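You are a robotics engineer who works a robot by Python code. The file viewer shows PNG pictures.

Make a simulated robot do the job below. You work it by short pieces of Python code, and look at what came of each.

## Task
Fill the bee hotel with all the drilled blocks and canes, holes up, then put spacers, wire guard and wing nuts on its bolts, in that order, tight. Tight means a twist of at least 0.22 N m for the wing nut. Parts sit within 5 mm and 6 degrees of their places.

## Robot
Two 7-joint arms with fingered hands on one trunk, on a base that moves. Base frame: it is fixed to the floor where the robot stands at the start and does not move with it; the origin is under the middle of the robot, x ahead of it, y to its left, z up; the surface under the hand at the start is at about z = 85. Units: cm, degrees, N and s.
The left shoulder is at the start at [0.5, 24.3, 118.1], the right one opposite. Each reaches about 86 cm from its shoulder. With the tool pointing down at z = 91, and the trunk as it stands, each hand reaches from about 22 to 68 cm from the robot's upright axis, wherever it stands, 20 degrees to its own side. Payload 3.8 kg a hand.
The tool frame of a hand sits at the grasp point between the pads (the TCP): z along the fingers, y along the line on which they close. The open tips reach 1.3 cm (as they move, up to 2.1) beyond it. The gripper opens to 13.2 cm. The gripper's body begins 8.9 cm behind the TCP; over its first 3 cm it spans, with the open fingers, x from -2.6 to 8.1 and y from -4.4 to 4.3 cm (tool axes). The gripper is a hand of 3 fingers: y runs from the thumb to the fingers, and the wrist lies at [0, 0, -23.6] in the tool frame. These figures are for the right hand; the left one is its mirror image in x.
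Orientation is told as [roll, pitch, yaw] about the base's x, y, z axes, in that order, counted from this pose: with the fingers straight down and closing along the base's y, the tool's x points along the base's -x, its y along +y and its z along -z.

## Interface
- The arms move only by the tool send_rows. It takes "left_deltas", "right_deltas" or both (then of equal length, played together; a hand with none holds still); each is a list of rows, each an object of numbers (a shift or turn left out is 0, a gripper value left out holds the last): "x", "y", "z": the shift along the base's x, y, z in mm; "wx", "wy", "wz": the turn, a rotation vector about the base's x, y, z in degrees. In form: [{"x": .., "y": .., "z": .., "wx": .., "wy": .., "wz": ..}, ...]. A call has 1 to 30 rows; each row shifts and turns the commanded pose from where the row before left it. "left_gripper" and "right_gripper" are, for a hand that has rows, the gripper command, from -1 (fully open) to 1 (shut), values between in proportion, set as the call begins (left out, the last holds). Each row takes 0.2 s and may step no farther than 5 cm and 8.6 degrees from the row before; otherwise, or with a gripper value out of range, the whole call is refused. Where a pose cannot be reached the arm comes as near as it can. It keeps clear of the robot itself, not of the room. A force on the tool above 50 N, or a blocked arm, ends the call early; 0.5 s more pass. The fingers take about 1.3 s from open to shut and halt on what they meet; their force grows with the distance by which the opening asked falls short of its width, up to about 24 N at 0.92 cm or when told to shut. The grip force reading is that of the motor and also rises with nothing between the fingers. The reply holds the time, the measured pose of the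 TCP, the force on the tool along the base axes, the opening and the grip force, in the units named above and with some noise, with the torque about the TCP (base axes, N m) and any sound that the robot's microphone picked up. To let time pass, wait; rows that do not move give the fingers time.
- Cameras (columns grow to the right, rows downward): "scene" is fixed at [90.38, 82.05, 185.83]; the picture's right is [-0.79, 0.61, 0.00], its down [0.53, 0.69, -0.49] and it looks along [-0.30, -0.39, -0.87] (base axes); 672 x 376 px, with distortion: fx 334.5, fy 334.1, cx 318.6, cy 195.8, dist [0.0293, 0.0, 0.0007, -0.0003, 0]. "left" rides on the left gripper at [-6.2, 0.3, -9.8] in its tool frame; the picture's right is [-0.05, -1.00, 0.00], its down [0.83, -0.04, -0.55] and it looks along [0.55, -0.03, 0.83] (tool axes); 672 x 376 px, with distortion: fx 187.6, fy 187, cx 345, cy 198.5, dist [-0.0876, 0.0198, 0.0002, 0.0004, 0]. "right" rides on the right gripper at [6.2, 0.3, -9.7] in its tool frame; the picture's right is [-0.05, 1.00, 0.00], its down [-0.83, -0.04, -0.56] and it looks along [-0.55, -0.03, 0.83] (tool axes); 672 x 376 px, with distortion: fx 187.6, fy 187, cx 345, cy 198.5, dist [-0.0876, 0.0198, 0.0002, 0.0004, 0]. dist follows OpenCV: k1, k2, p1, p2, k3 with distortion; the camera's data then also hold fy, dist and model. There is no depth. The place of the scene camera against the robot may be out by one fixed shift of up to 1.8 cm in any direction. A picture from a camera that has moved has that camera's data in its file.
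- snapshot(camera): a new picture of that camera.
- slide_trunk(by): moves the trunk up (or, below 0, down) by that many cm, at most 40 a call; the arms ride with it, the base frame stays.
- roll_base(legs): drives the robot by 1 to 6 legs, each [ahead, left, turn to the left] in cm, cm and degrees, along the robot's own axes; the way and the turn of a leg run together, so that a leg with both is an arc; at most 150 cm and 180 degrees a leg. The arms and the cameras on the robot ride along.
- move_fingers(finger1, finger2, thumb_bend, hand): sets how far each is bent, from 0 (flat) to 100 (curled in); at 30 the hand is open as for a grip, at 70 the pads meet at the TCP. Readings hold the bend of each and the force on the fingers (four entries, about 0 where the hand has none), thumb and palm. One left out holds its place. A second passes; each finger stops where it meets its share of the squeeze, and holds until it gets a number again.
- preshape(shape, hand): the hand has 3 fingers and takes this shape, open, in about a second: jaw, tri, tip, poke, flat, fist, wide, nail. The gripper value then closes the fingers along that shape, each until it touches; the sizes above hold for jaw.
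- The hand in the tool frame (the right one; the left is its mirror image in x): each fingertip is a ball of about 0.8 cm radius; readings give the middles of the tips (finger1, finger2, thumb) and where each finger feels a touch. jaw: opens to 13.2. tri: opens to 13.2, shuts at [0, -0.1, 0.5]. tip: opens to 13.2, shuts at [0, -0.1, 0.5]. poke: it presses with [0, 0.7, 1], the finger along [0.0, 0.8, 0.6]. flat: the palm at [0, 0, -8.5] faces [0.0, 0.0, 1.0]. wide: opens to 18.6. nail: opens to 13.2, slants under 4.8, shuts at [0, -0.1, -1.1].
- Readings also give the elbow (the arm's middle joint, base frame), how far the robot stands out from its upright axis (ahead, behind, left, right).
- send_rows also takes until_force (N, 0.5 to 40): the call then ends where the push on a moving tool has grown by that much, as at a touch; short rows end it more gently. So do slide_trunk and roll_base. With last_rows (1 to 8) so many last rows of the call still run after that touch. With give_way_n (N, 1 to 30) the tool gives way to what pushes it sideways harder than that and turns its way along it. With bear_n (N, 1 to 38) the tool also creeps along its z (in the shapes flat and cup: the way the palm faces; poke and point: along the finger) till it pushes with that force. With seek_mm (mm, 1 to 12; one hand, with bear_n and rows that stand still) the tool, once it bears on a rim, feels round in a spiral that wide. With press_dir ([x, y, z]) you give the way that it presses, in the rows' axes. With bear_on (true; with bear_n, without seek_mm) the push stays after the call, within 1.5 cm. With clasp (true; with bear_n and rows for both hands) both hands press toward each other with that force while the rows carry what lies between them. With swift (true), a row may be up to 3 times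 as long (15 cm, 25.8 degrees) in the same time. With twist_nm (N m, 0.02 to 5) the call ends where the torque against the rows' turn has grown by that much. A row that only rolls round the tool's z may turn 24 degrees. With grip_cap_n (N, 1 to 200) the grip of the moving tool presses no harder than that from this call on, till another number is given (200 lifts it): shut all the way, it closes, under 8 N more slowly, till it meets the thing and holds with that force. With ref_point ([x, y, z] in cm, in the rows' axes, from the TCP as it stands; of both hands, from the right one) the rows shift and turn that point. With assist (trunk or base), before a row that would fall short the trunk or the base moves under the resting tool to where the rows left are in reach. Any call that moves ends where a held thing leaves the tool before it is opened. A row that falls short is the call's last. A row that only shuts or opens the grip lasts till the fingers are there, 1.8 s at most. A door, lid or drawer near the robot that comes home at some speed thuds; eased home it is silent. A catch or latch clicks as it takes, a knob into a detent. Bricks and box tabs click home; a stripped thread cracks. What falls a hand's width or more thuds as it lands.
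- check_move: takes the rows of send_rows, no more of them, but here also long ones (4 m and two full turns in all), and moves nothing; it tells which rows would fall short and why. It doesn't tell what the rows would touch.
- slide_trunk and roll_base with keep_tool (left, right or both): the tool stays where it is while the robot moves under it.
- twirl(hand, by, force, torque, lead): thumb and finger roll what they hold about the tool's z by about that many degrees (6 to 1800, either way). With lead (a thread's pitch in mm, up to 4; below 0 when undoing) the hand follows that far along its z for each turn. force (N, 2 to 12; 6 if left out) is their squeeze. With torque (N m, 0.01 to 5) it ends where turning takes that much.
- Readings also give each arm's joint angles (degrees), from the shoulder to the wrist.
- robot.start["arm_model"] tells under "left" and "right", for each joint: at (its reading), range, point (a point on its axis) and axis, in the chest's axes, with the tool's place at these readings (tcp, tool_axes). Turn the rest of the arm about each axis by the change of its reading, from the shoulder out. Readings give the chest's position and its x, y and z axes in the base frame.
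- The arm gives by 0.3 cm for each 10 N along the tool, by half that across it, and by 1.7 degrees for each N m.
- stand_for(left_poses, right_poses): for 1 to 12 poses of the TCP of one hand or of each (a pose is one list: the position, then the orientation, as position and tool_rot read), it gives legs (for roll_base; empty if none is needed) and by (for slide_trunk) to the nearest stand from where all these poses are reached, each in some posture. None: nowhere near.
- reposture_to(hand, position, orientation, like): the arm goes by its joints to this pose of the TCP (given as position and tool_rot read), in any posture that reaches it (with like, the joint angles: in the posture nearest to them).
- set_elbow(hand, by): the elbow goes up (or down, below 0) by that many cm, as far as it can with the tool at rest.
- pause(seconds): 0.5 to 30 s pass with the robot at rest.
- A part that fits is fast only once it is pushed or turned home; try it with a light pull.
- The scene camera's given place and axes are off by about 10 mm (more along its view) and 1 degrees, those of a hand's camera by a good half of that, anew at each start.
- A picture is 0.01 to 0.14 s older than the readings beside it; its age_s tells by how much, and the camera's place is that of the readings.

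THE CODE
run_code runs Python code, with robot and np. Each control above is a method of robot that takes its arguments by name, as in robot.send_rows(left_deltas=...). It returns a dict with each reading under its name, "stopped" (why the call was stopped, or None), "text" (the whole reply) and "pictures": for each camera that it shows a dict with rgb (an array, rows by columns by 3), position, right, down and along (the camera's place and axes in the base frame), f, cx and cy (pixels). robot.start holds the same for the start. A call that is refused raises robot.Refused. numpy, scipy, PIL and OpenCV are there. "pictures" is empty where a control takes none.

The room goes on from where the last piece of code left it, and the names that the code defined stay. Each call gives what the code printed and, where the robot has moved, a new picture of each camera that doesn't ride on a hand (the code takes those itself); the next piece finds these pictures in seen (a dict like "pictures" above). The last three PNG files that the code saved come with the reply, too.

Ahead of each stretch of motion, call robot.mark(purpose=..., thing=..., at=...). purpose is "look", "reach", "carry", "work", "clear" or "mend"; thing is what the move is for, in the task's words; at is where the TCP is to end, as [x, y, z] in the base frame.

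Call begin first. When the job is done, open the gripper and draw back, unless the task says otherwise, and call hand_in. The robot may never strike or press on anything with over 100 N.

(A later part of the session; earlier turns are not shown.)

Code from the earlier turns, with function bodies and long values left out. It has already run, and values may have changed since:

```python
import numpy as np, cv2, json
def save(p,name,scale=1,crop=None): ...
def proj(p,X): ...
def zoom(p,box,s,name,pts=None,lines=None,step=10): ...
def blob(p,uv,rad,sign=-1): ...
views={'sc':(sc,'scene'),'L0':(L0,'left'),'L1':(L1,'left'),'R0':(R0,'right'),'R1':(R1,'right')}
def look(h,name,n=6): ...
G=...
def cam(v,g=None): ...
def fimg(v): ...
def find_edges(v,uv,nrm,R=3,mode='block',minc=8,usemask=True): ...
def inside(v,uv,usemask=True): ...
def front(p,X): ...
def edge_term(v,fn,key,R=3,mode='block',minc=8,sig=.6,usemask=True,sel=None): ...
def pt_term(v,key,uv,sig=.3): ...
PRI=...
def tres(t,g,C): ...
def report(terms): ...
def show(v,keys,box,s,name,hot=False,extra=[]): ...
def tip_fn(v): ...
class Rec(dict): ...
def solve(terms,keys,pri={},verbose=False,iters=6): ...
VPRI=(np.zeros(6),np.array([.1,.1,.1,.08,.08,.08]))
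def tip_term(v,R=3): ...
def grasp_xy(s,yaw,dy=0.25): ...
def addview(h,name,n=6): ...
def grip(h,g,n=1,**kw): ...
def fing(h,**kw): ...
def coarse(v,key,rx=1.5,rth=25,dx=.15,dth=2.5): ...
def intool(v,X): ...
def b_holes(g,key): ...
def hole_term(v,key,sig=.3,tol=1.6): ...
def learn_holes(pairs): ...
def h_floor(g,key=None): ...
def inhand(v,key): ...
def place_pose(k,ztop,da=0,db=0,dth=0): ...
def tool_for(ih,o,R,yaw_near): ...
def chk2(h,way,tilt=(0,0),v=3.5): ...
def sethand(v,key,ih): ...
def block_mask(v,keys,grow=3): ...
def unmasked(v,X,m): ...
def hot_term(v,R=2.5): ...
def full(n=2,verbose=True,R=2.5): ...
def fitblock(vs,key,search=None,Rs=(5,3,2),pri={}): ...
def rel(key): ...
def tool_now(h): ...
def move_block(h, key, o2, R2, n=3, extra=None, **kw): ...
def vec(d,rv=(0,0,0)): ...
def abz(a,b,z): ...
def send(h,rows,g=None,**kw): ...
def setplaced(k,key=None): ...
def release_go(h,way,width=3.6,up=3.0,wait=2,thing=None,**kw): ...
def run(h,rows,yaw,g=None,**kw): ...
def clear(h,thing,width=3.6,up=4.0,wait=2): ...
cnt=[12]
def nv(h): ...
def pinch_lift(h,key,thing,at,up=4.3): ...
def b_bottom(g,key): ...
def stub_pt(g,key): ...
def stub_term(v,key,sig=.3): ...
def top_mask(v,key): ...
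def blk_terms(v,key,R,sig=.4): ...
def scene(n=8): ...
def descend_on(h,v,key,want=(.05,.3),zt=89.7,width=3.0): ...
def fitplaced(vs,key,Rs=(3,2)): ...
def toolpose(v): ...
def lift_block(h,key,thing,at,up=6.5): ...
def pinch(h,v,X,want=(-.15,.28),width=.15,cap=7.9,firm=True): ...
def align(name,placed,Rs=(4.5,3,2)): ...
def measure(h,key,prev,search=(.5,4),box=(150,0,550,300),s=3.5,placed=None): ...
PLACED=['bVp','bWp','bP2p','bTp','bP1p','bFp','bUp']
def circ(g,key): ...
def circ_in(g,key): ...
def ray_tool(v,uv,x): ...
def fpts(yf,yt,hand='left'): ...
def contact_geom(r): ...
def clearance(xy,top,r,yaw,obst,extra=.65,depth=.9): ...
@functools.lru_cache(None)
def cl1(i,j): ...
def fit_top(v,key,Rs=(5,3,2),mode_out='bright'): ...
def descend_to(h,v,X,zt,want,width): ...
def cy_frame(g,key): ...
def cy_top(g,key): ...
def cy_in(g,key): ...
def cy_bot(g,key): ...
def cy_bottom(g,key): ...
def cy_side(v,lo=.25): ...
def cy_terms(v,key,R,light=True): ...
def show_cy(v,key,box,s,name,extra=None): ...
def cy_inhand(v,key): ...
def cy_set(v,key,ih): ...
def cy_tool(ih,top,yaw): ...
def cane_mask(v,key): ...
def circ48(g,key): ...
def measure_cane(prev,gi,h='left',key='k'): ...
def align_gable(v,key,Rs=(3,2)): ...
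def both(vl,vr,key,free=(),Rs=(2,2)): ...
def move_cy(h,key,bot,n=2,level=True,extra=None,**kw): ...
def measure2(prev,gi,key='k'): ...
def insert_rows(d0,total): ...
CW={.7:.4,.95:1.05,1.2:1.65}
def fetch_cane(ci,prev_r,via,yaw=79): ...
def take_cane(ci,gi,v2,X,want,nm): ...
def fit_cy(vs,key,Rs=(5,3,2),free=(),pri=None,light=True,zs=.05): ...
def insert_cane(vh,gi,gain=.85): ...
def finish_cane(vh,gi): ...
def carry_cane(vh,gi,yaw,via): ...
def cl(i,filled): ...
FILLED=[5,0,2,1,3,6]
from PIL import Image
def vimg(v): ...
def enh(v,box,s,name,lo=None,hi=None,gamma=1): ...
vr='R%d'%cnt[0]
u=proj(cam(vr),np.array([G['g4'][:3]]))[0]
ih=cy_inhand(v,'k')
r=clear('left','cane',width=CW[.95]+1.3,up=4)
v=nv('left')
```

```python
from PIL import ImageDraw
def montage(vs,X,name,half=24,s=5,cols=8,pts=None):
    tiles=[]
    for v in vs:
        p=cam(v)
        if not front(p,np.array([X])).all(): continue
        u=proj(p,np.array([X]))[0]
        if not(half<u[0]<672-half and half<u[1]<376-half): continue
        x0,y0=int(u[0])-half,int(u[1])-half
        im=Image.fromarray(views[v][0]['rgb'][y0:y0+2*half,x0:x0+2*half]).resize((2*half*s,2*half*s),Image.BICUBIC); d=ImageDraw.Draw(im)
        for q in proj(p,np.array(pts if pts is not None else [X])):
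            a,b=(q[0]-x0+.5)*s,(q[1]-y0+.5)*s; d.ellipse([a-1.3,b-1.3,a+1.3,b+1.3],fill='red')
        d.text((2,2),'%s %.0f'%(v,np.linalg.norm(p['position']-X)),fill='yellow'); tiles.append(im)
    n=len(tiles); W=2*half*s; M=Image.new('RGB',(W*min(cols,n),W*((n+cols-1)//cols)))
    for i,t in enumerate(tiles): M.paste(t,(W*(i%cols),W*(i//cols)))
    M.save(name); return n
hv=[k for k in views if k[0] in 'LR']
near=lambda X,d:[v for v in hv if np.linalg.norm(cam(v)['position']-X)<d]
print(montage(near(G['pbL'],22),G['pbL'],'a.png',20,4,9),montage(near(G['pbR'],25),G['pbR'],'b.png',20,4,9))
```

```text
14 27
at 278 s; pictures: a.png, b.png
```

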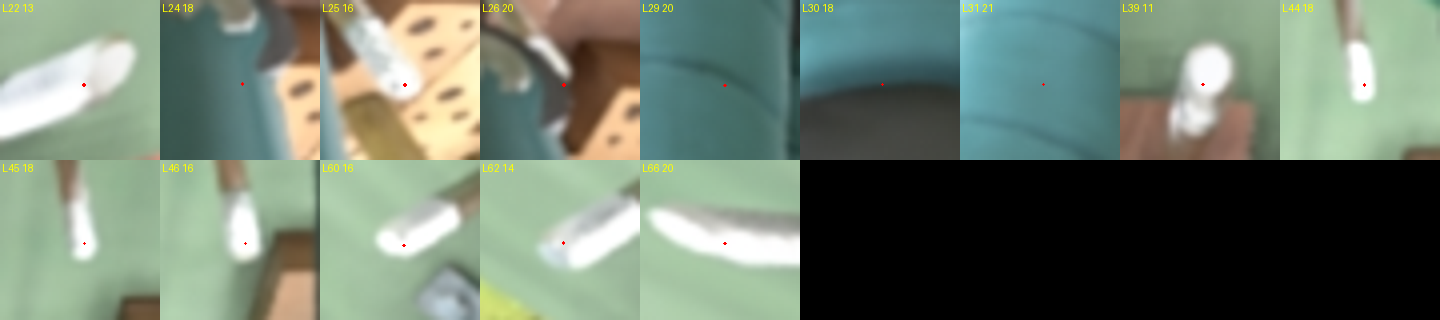

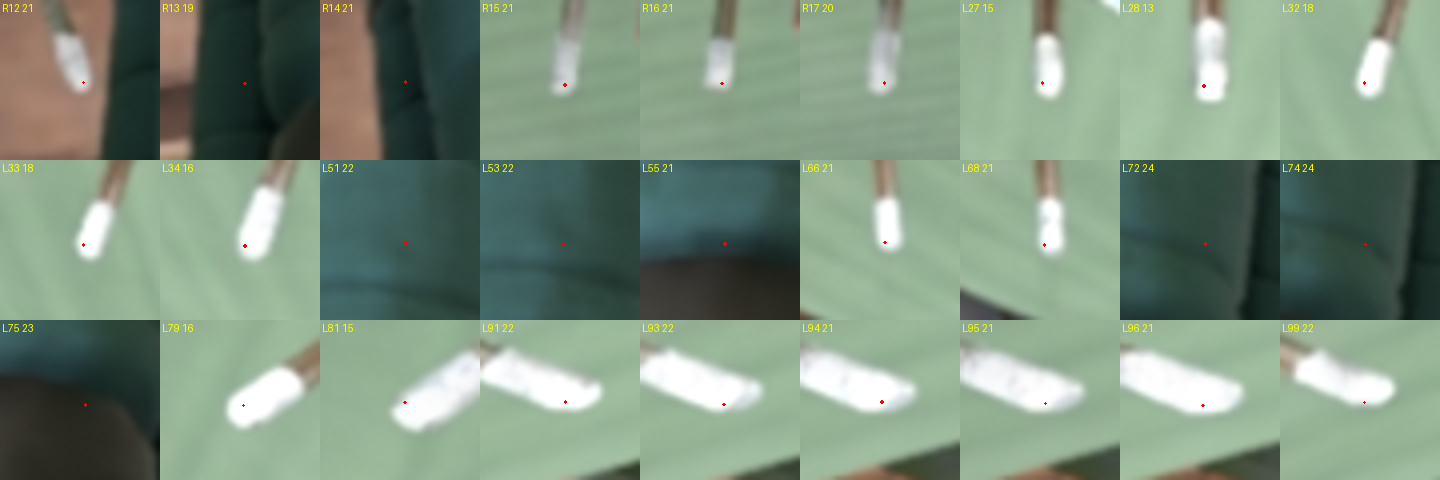

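```python
def bolt_fn(v,key):
    c=cam(v)['position']; q0=G[key].copy(); p=cam(v)
    a=np.arange(24)*np.pi/12; N=np.stack([np.cos(a),np.sin(a),0*a],1)
    d=c-q0[:3]; dh=d[:2]/np.hypot(*d[:2]); ph=np.arctan2(d[1],d[0])
    far=(N[:,:2]@dh)<-.1 if d[2]>0 else (N[:,:2]@dh)>.1
    nearb=((N[:,:2]@dh)>.1)&((N[:,:2]@dh)<.75)
    def fn(g,key):
        q=g[key]; r=g['br'][0]; L=g['br'][1]; X=[];T=[];Nn=[]
        for n in N[far]: X.append(q+n*r); T.append([-n[1],n[0],0]); Nn.append(n)
        for s_ in (-1,1):
            n=np.array([np.cos(ph+s_*np.pi/2),np.sin(ph+s_*np.pi/2),0])
            for t in np.linspace(.15,.85,6): X.append(q+n*r-[0,0,t*L]); T.append([0,0,1]); Nn.append(n)
        for n in N[(N[:,:2]@dh)>.5]: X.append(q+n*r-[0,0,L]); T.append([-n[1],n[0],0]); Nn.append(n)
        return np.array(X),np.array(T,float),np.array(Nn)
    return fn
G['bL']=np.array([51.5,26.2,94.1]); G['bR']=np.array([46.62,.72,94.0]); G['br']=np.array([.3,1.6])
VL=['L22','L39','L44','L45','L46','L60','L62','L66','L99']; VR=['R15','R16','R17','L27','L28','L32','L33','L34','L66','L68','L79','L81','L91','L93','L96','L99']
align('L99',PLACED)
for R in (5,3,2,2):
    tt=[edge_term(v,bolt_fn(v,'bL'),'bL',R,'bright',10,.6,usemask=False) for v in VL]+[edge_term(v,bolt_fn(v,'bR'),'bR',R,'bright',10,.6,usemask=False) for v in VR]
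    solve(tt,['bL','bR','br'],verbose=True)
report(tt)
pts=lambda k:np.vstack([G[k]+[G['br'][0]*np.cos(a),G['br'][0]*np.sin(a),-z] for a in np.arange(8)*np.pi/4 for z in (0,G['br'][1])])
montage(VL,G['bL']-[0,0,.8],'a.png',24,5,5,pts('bL')); montage(VR,G['bR']-[0,0,.8],'b.png',24,5,6,pts('bR'))
```

```text
vL99 [ 0.09 -0.04  0.    0.1   0.04  0.13] +- [0.07 0.07 0.06 0.03 0.03 0.03]
L99/hot/e n78 0.58; L99/bVp/p n4 0.04; L99/bWp/p n18 0.35; L99/bP2p/p n22 0.14; L99/bTp/p n16 0.26; L99/bP1p/p n22 0.15; L99/bFp/p n30 0.08; L99/bUp/p n18 0.20
bL [51.52 26.19 93.82] +- [0.   0.   0.01]
bR [46.7   0.62 93.79] +- [0.01 0.01 0.01]
br [0.26 1.13] +- [0.   0.01]
bL [51.53 26.2  93.83] +- [0.   0.   0.01]
bR [46.71  0.62 93.8 ] +- [0.01 0.01 0.01]
br [0.26 1.14] +- [0.   0.01]
bL [51.53 26.2  93.82] +- [0.   0.   0.01]
bR [46.71  0.62 93.79] +- [0.01 0.01 0.01]
br [0.27 1.14] +- [0.   0.01]
bL [51.53 26.2  93.82] +- [0.   0.   0.01]
bR [46.7   0.62 93.79] +- [0.01 0.01 0.01]
br [0.27 1.14] +- [0.   0.01]
L22/bL/e n31 0.47; L39/bL/e n30 0.53; L44/bL/e n31 0.30; L45/bL/e n31 0.36; L46/bL/e n29 0.45; L60/bL/e n28 0.49; L62/bL/e n16 1.20; L66/bL/e n25 0.44; L99/bL/e n31 0.45; R15/bR/e n29 0.26; R16/bR/e n31 0.81; R17/bR/e n30 0.22; L27/bR/e n31 0.76; L28/bR/e n31 0.56; L32/bR/e n32 0.27; L33/bR/e n31 0.20; L34/bR/e n31 0.39; L66/bR/e n32 0.25; L68/bR/e n32 0.48; L79/bR/e n31 0.55; L81/bR/e n27 0.81; L91/bR/e n31 0.34; L93/bR/e n31 0.36; L96/bR/e n32 0.46; L99/bR/e n31 0.54
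at 278 s; pictures: a.png, b.png
```

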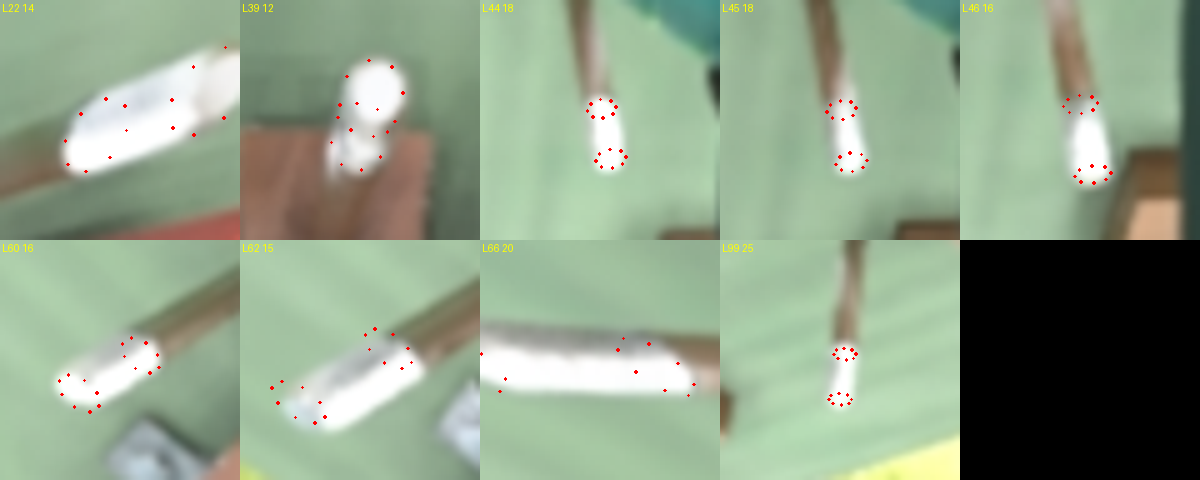

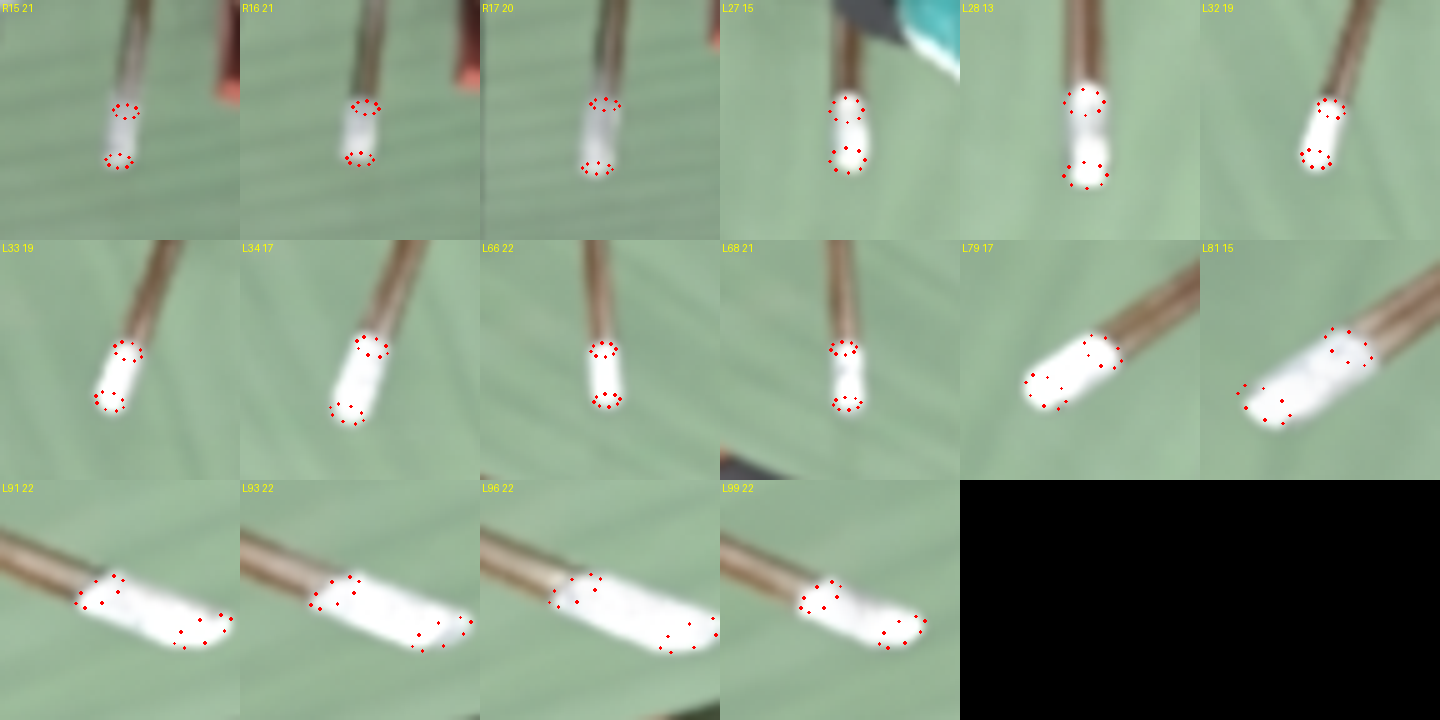

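```python
X=np.array([43.0,54.6,88.5]); print(montage(near(X,26),X,'a.png',36,3,7))
X=np.array([57.5,63.5,88.5]); print(montage(near(X,26),X,'b.png',36,3,7))
X=np.array([51.53,26.2,87]); print(montage(['L22','L39','L44','L46','L60','L62','L99'],X,'c.png',36,5,4,[X,X+[0,0,.5],X-[0,0,.5]]))
```

```text
15
15
7
at 278 s; pictures: a.png, b.png, c.png
```

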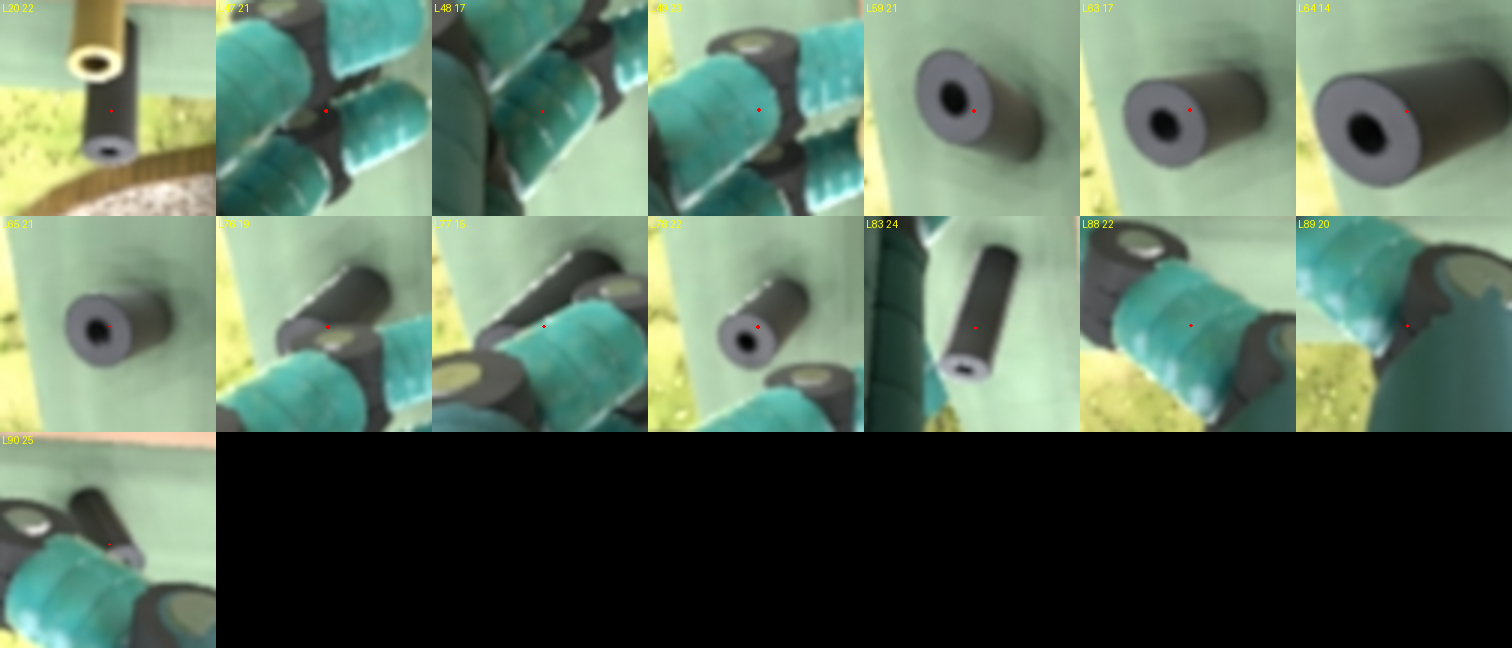

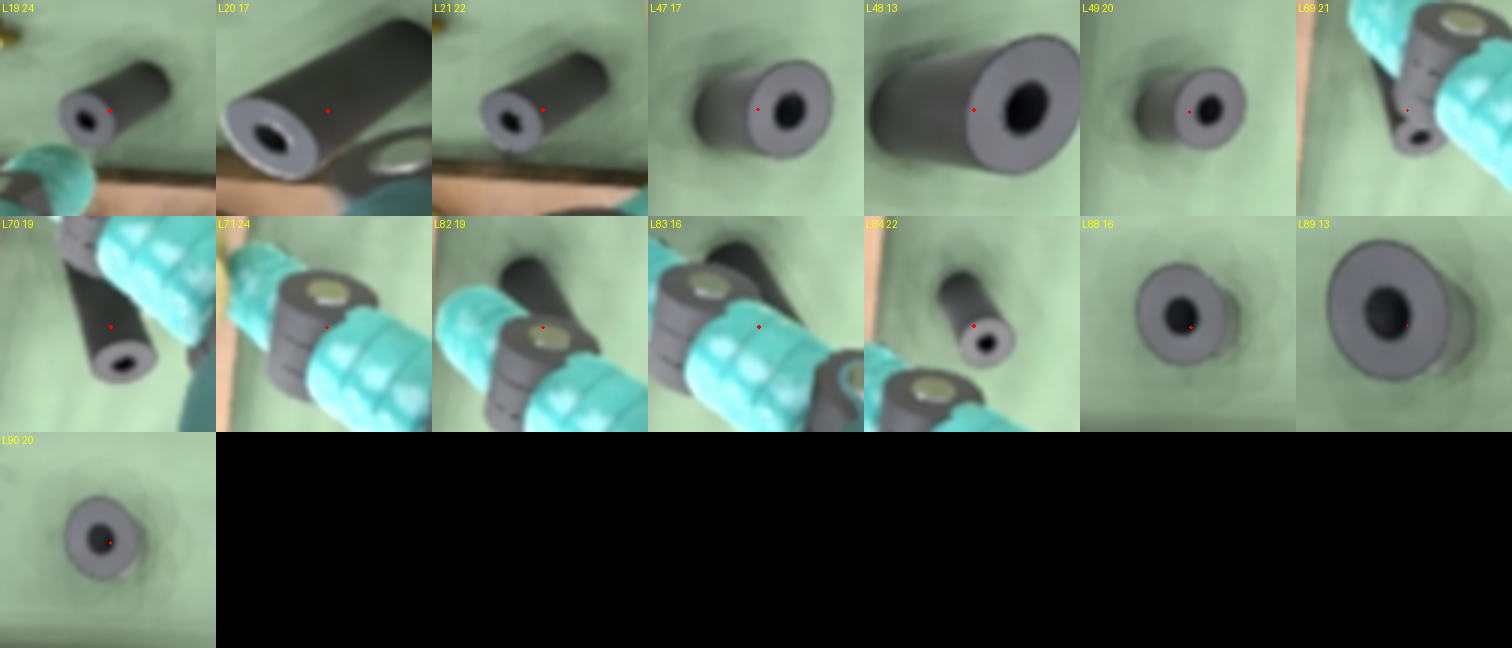

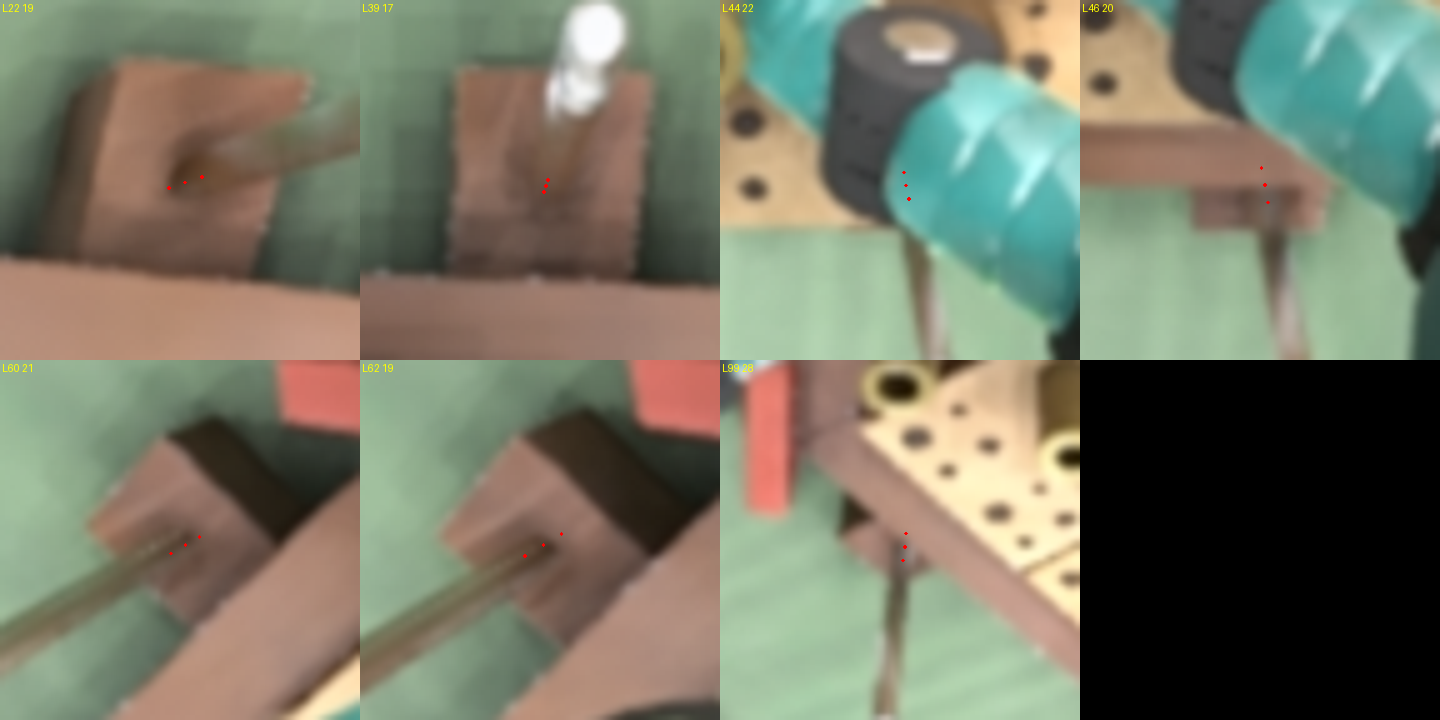

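```python
G['sA']=np.array([43.0,54.6,90.15,.9,.33]); G['sB']=np.array([57.5,63.5,90.15,.9,.33])
VA=['L20','L59','L63','L64','L65','L78','L83']; VB=['L19','L20','L21','L47','L48','L49','L70','L84','L88','L89','L90']
def hole_c(v,key,rad=None):
    p=cam(v); uv=proj(p,G[key][None,:3])[0]; sc_=np.linalg.norm(proj(p,G[key][None,:3]+[.5,0,0])[0]-uv)+np.linalg.norm(proj(p,G[key][None,:3]+[0,.5,0])[0]-uv)
    m=blob(views[v][0],uv,sc_*.6); m=blob(views[v][0],m,sc_*.55)
    return dict(v=v,fn=lambda g:g[key][None,:3],m=m[None],n=None,sig=.3,key=key)
for key,vs in (('sA',VA),('sB',VB)):
    solve([hole_c(v,key) for v in vs],[key],verbose=True)
    for R in (3,2,2):
        tt=[edge_term(v,circ_in,key,R,'dark',8,.5,usemask=False) for v in vs]+[edge_term(v,circ,key,R,'any',5,.7,usemask=False) for v in vs]
        solve(tt,[key],verbose=(R==2))
    report(tt)
pts=lambda k:np.vstack([circ(G,k)[0][::2],circ_in(G,k)[0][::3],circ(G,k)[0][::2]*[1,1,0]+[0,0,85]])
montage(VA,G['sA'][:3]-[0,0,1.5],'a.png',36,4,4,pts('sA')); montage(VB,G['sB'][:3]-[0,0,1.5],'b.png',36,4,4,pts('sB'))
```

```text
sA [43.11 54.57 90.17  0.9   0.33] +- [ 0.02  0.01  0.03 31.62 31.62]
sA [43.1  54.53 90.15  0.97  0.31] +- [0.01 0.   0.01 0.01 0.  ]
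sA [43.1  54.53 90.15  0.97  0.31] +- [0.01 0.   0.01 0.01 0.  ]
L20/sA/e n47 0.55; L59/sA/e n48 0.41; L63/sA/e n44 1.12; L64/sA/e n38 1.04; L65/sA/e n48 0.82; L78/sA/e n48 0.44; L83/sA/e n44 0.36
sB [57.61 63.49 90.06  0.9   0.33] +- [ 0.01  0.01  0.02 31.62 31.62]
sB [57.62 63.5  90.07  0.99  0.35] +- [0.   0.   0.01 0.   0.  ]
sB [57.62 63.5  90.08  0.99  0.35] +- [0.   0.   0.01 0.   0.  ]
L19/sB/e n48 0.34; L20/sB/e n48 0.37; L21/sB/e n44 0.96; L47/sB/e n47 1.18; L48/sB/e n48 0.38; L49/sB/e n48 0.35; L70/sB/e n48 0.88; L84/sB/e n48 0.34; L88/sB/e n45 0.93; L89/sB/e n48 0.39; L90/sB/e n47 0.76
at 278 s; pictures: a.png, b.png
```

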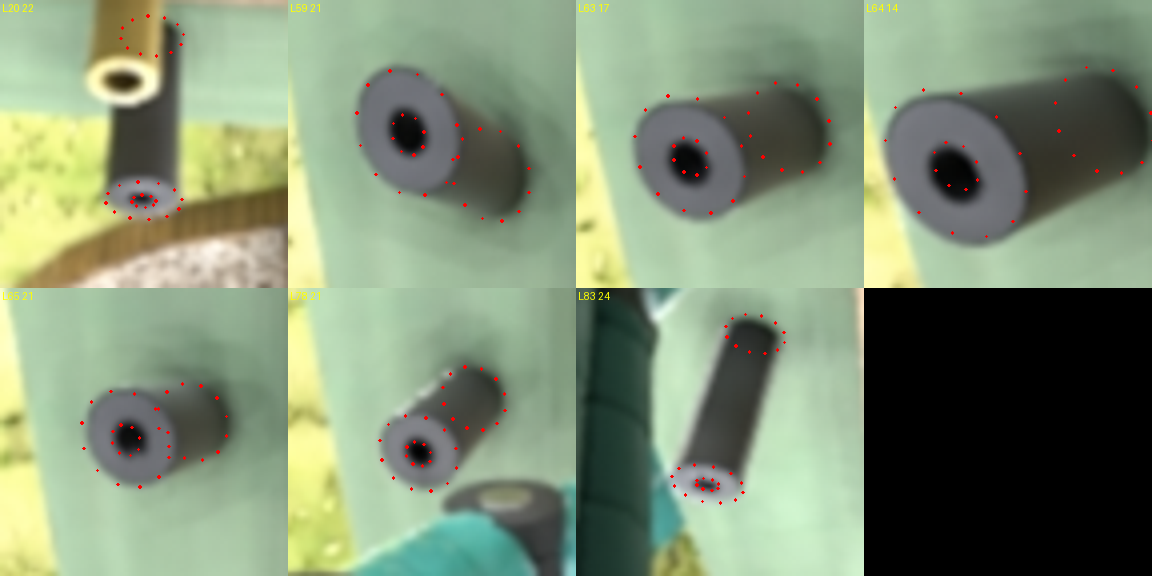

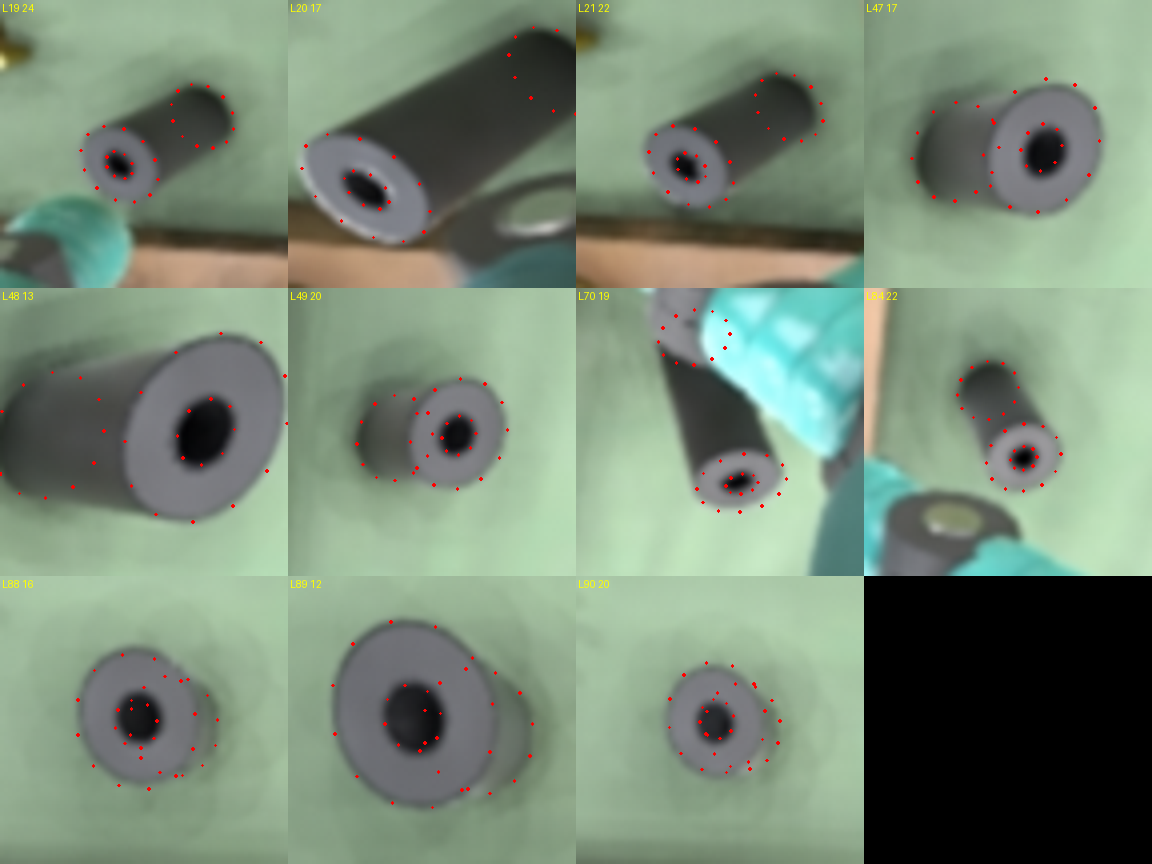

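```python
X=np.array([77,57.5,87.5])
L=[]
for v in hv+['L99']:
    p=cam(v)
    if front(p,X[None]).all():
        u=proj(p,X[None])[0]
        if 0<u[0]<672 and 0<u[1]<376: L.append((v,round(float(np.linalg.norm(p['position']-X))),u.round().tolist(),p['position'].round().tolist()))
print(*L,sep='\n')
save(views['L1'][0],'a.png',2); save(views['L19'][0],'b.png',2); save(views['L47'][0],'c.png',2)
```

```text
('R0', 76, [528.0, 263.0], [30.0, 7.0, 119.0])
('R1', 57, [538.0, 202.0], [46.0, 22.0, 119.0])
('R2', 100, [290.0, 375.0], [32.0, -31.0, 105.0])
('R12', 83, [384.0, 372.0], [44.0, -18.0, 103.0])
('R14', 84, [382.0, 368.0], [44.0, -17.0, 104.0])
('R18', 94, [378.0, 350.0], [39.0, -25.0, 112.0])
('L29', 42, [503.0, 283.0], [42.0, 40.0, 104.0])
('L30', 41, [520.0, 311.0], [42.0, 40.0, 100.0])
('L31', 43, [493.0, 273.0], [42.0, 40.0, 106.0])
('L44', 55, [281.0, 335.0], [52.0, 12.0, 104.0])
('L45', 55, [278.0, 337.0], [52.0, 12.0, 104.0])
('L46', 54, [274.0, 352.0], [52.0, 12.0, 101.0])
('L47', 31, [617.0, 120.0], [52.0, 64.0, 105.0])
('L49', 33, [581.0, 116.0], [52.0, 64.0, 108.0])
('R50', 93, [390.0, 349.0], [43.0, -26.0, 112.0])
('R52', 93, [390.0, 349.0], [43.0, -26.0, 112.0])
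('R54', 93, [390.0, 349.0], [43.0, -26.0, 112.0])
('R56', 93, [390.0, 349.0], [43.0, -26.0, 112.0])
('R61', 93, [390.0, 349.0], [43.0, -26.0, 112.0])
('R67', 93, [390.0, 349.0], [43.0, -26.0, 112.0])
('L69', 35, [531.0, 230.0], [54.0, 77.0, 104.0])
('L70', 33, [557.0, 250.0], [54.0, 77.0, 101.0])
('L71', 36, [513.0, 213.0], [54.0, 77.0, 108.0])
('R73', 93, [390.0, 349.0], [43.0, -26.0, 112.0])
('L78', 33, [619.0, 65.0], [51.0, 59.0, 108.0])
('R80', 93, [390.0, 349.0], [43.0, -26.0, 112.0])
('L82', 33, [552.0, 205.0], [54.0, 73.0, 104.0])
('L83', 31, [589.0, 222.0], [53.0, 73.0, 101.0])
('L84', 35, [530.0, 187.0], [54.0, 73.0, 108.0])
('R86', 93, [390.0, 349.0], [43.0, -26.0, 112.0])
('L91', 53, [99.0, 273.0], [64.0, 9.0, 104.0])
('R92', 93, [390.0, 349.0], [43.0, -26.0, 112.0])
('L93', 53, [95.0, 274.0], [64.0, 9.0, 104.0])
('L94', 53, [92.0, 278.0], [64.0, 9.0, 103.0])
('L95', 53, [91.0, 278.0], [64.0, 8.0, 103.0])
('L96', 53, [90.0, 278.0], [64.0, 8.0, 103.0])
('R97', 93, [390.0, 349.0], [43.0, -26.0, 112.0])
('L98', 52, [72.0, 291.0], [64.0, 8.0, 101.0])
('L99', 54, [103.0, 268.0], [64.0, 8.0, 105.0])
('L99', 54, [103.0, 268.0], [64.0, 8.0, 105.0])
at 278 s; pictures: a.png, b.png, c.png
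```

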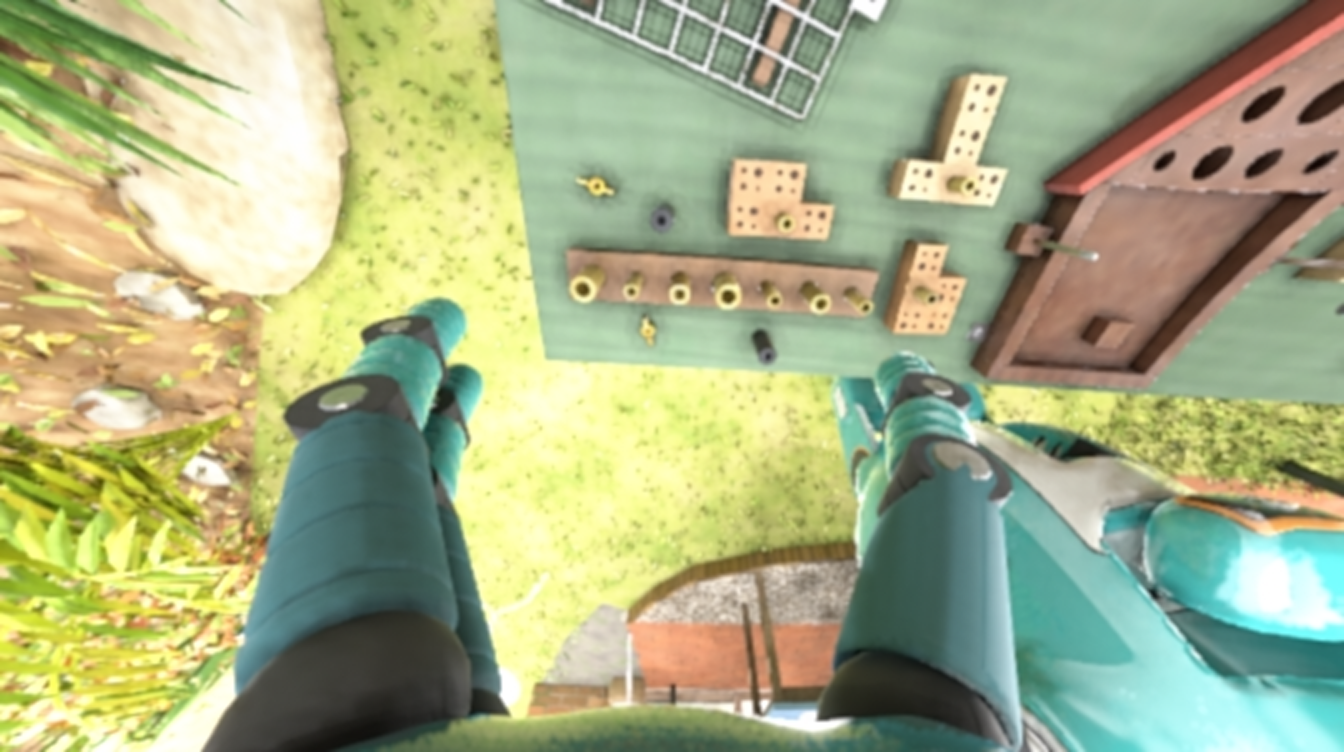

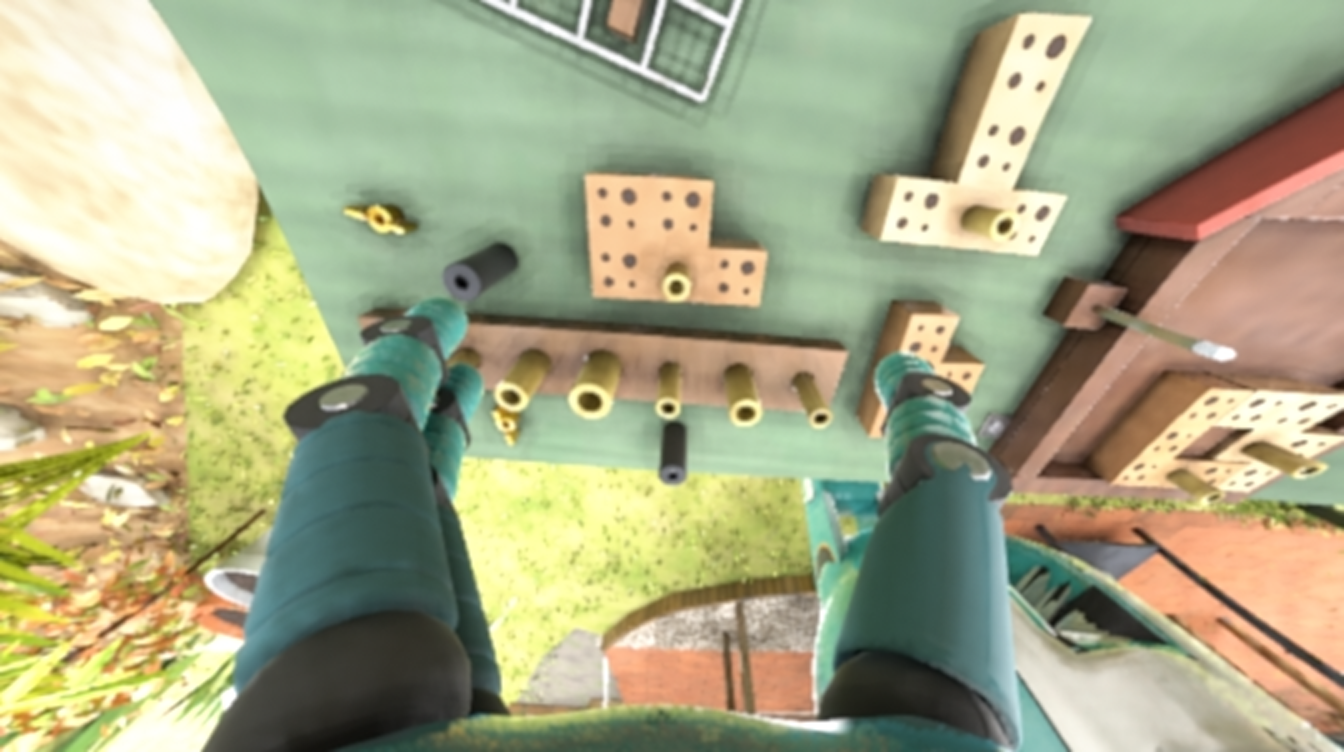

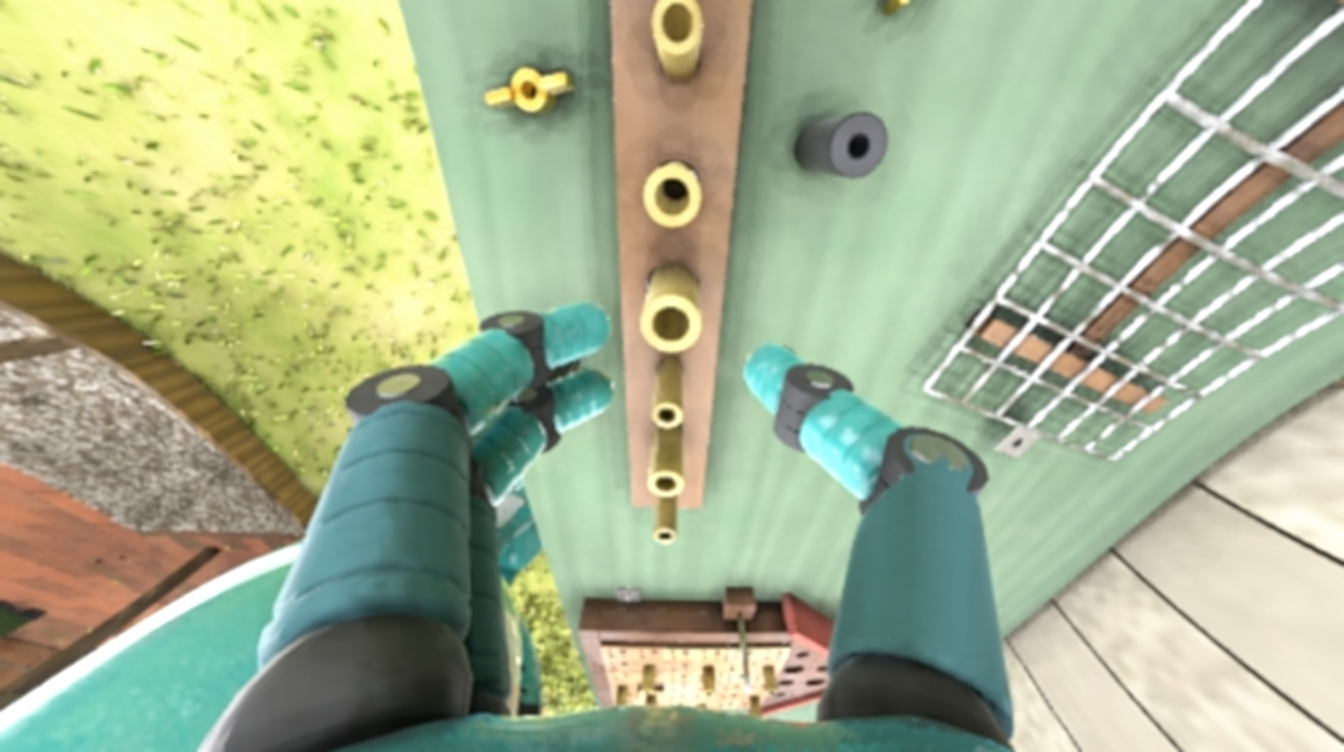

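```python
zoom(views['L84'][0],(440,60,672,300),5,'a.png'); zoom(views['L70'][0],(460,100,672,330),5,'b.png'); zoom(views['L47'][0],(440,0,672,240),5,'c.png')
```

```text
at 278 s; pictures: a.png, b.png, c.png
```

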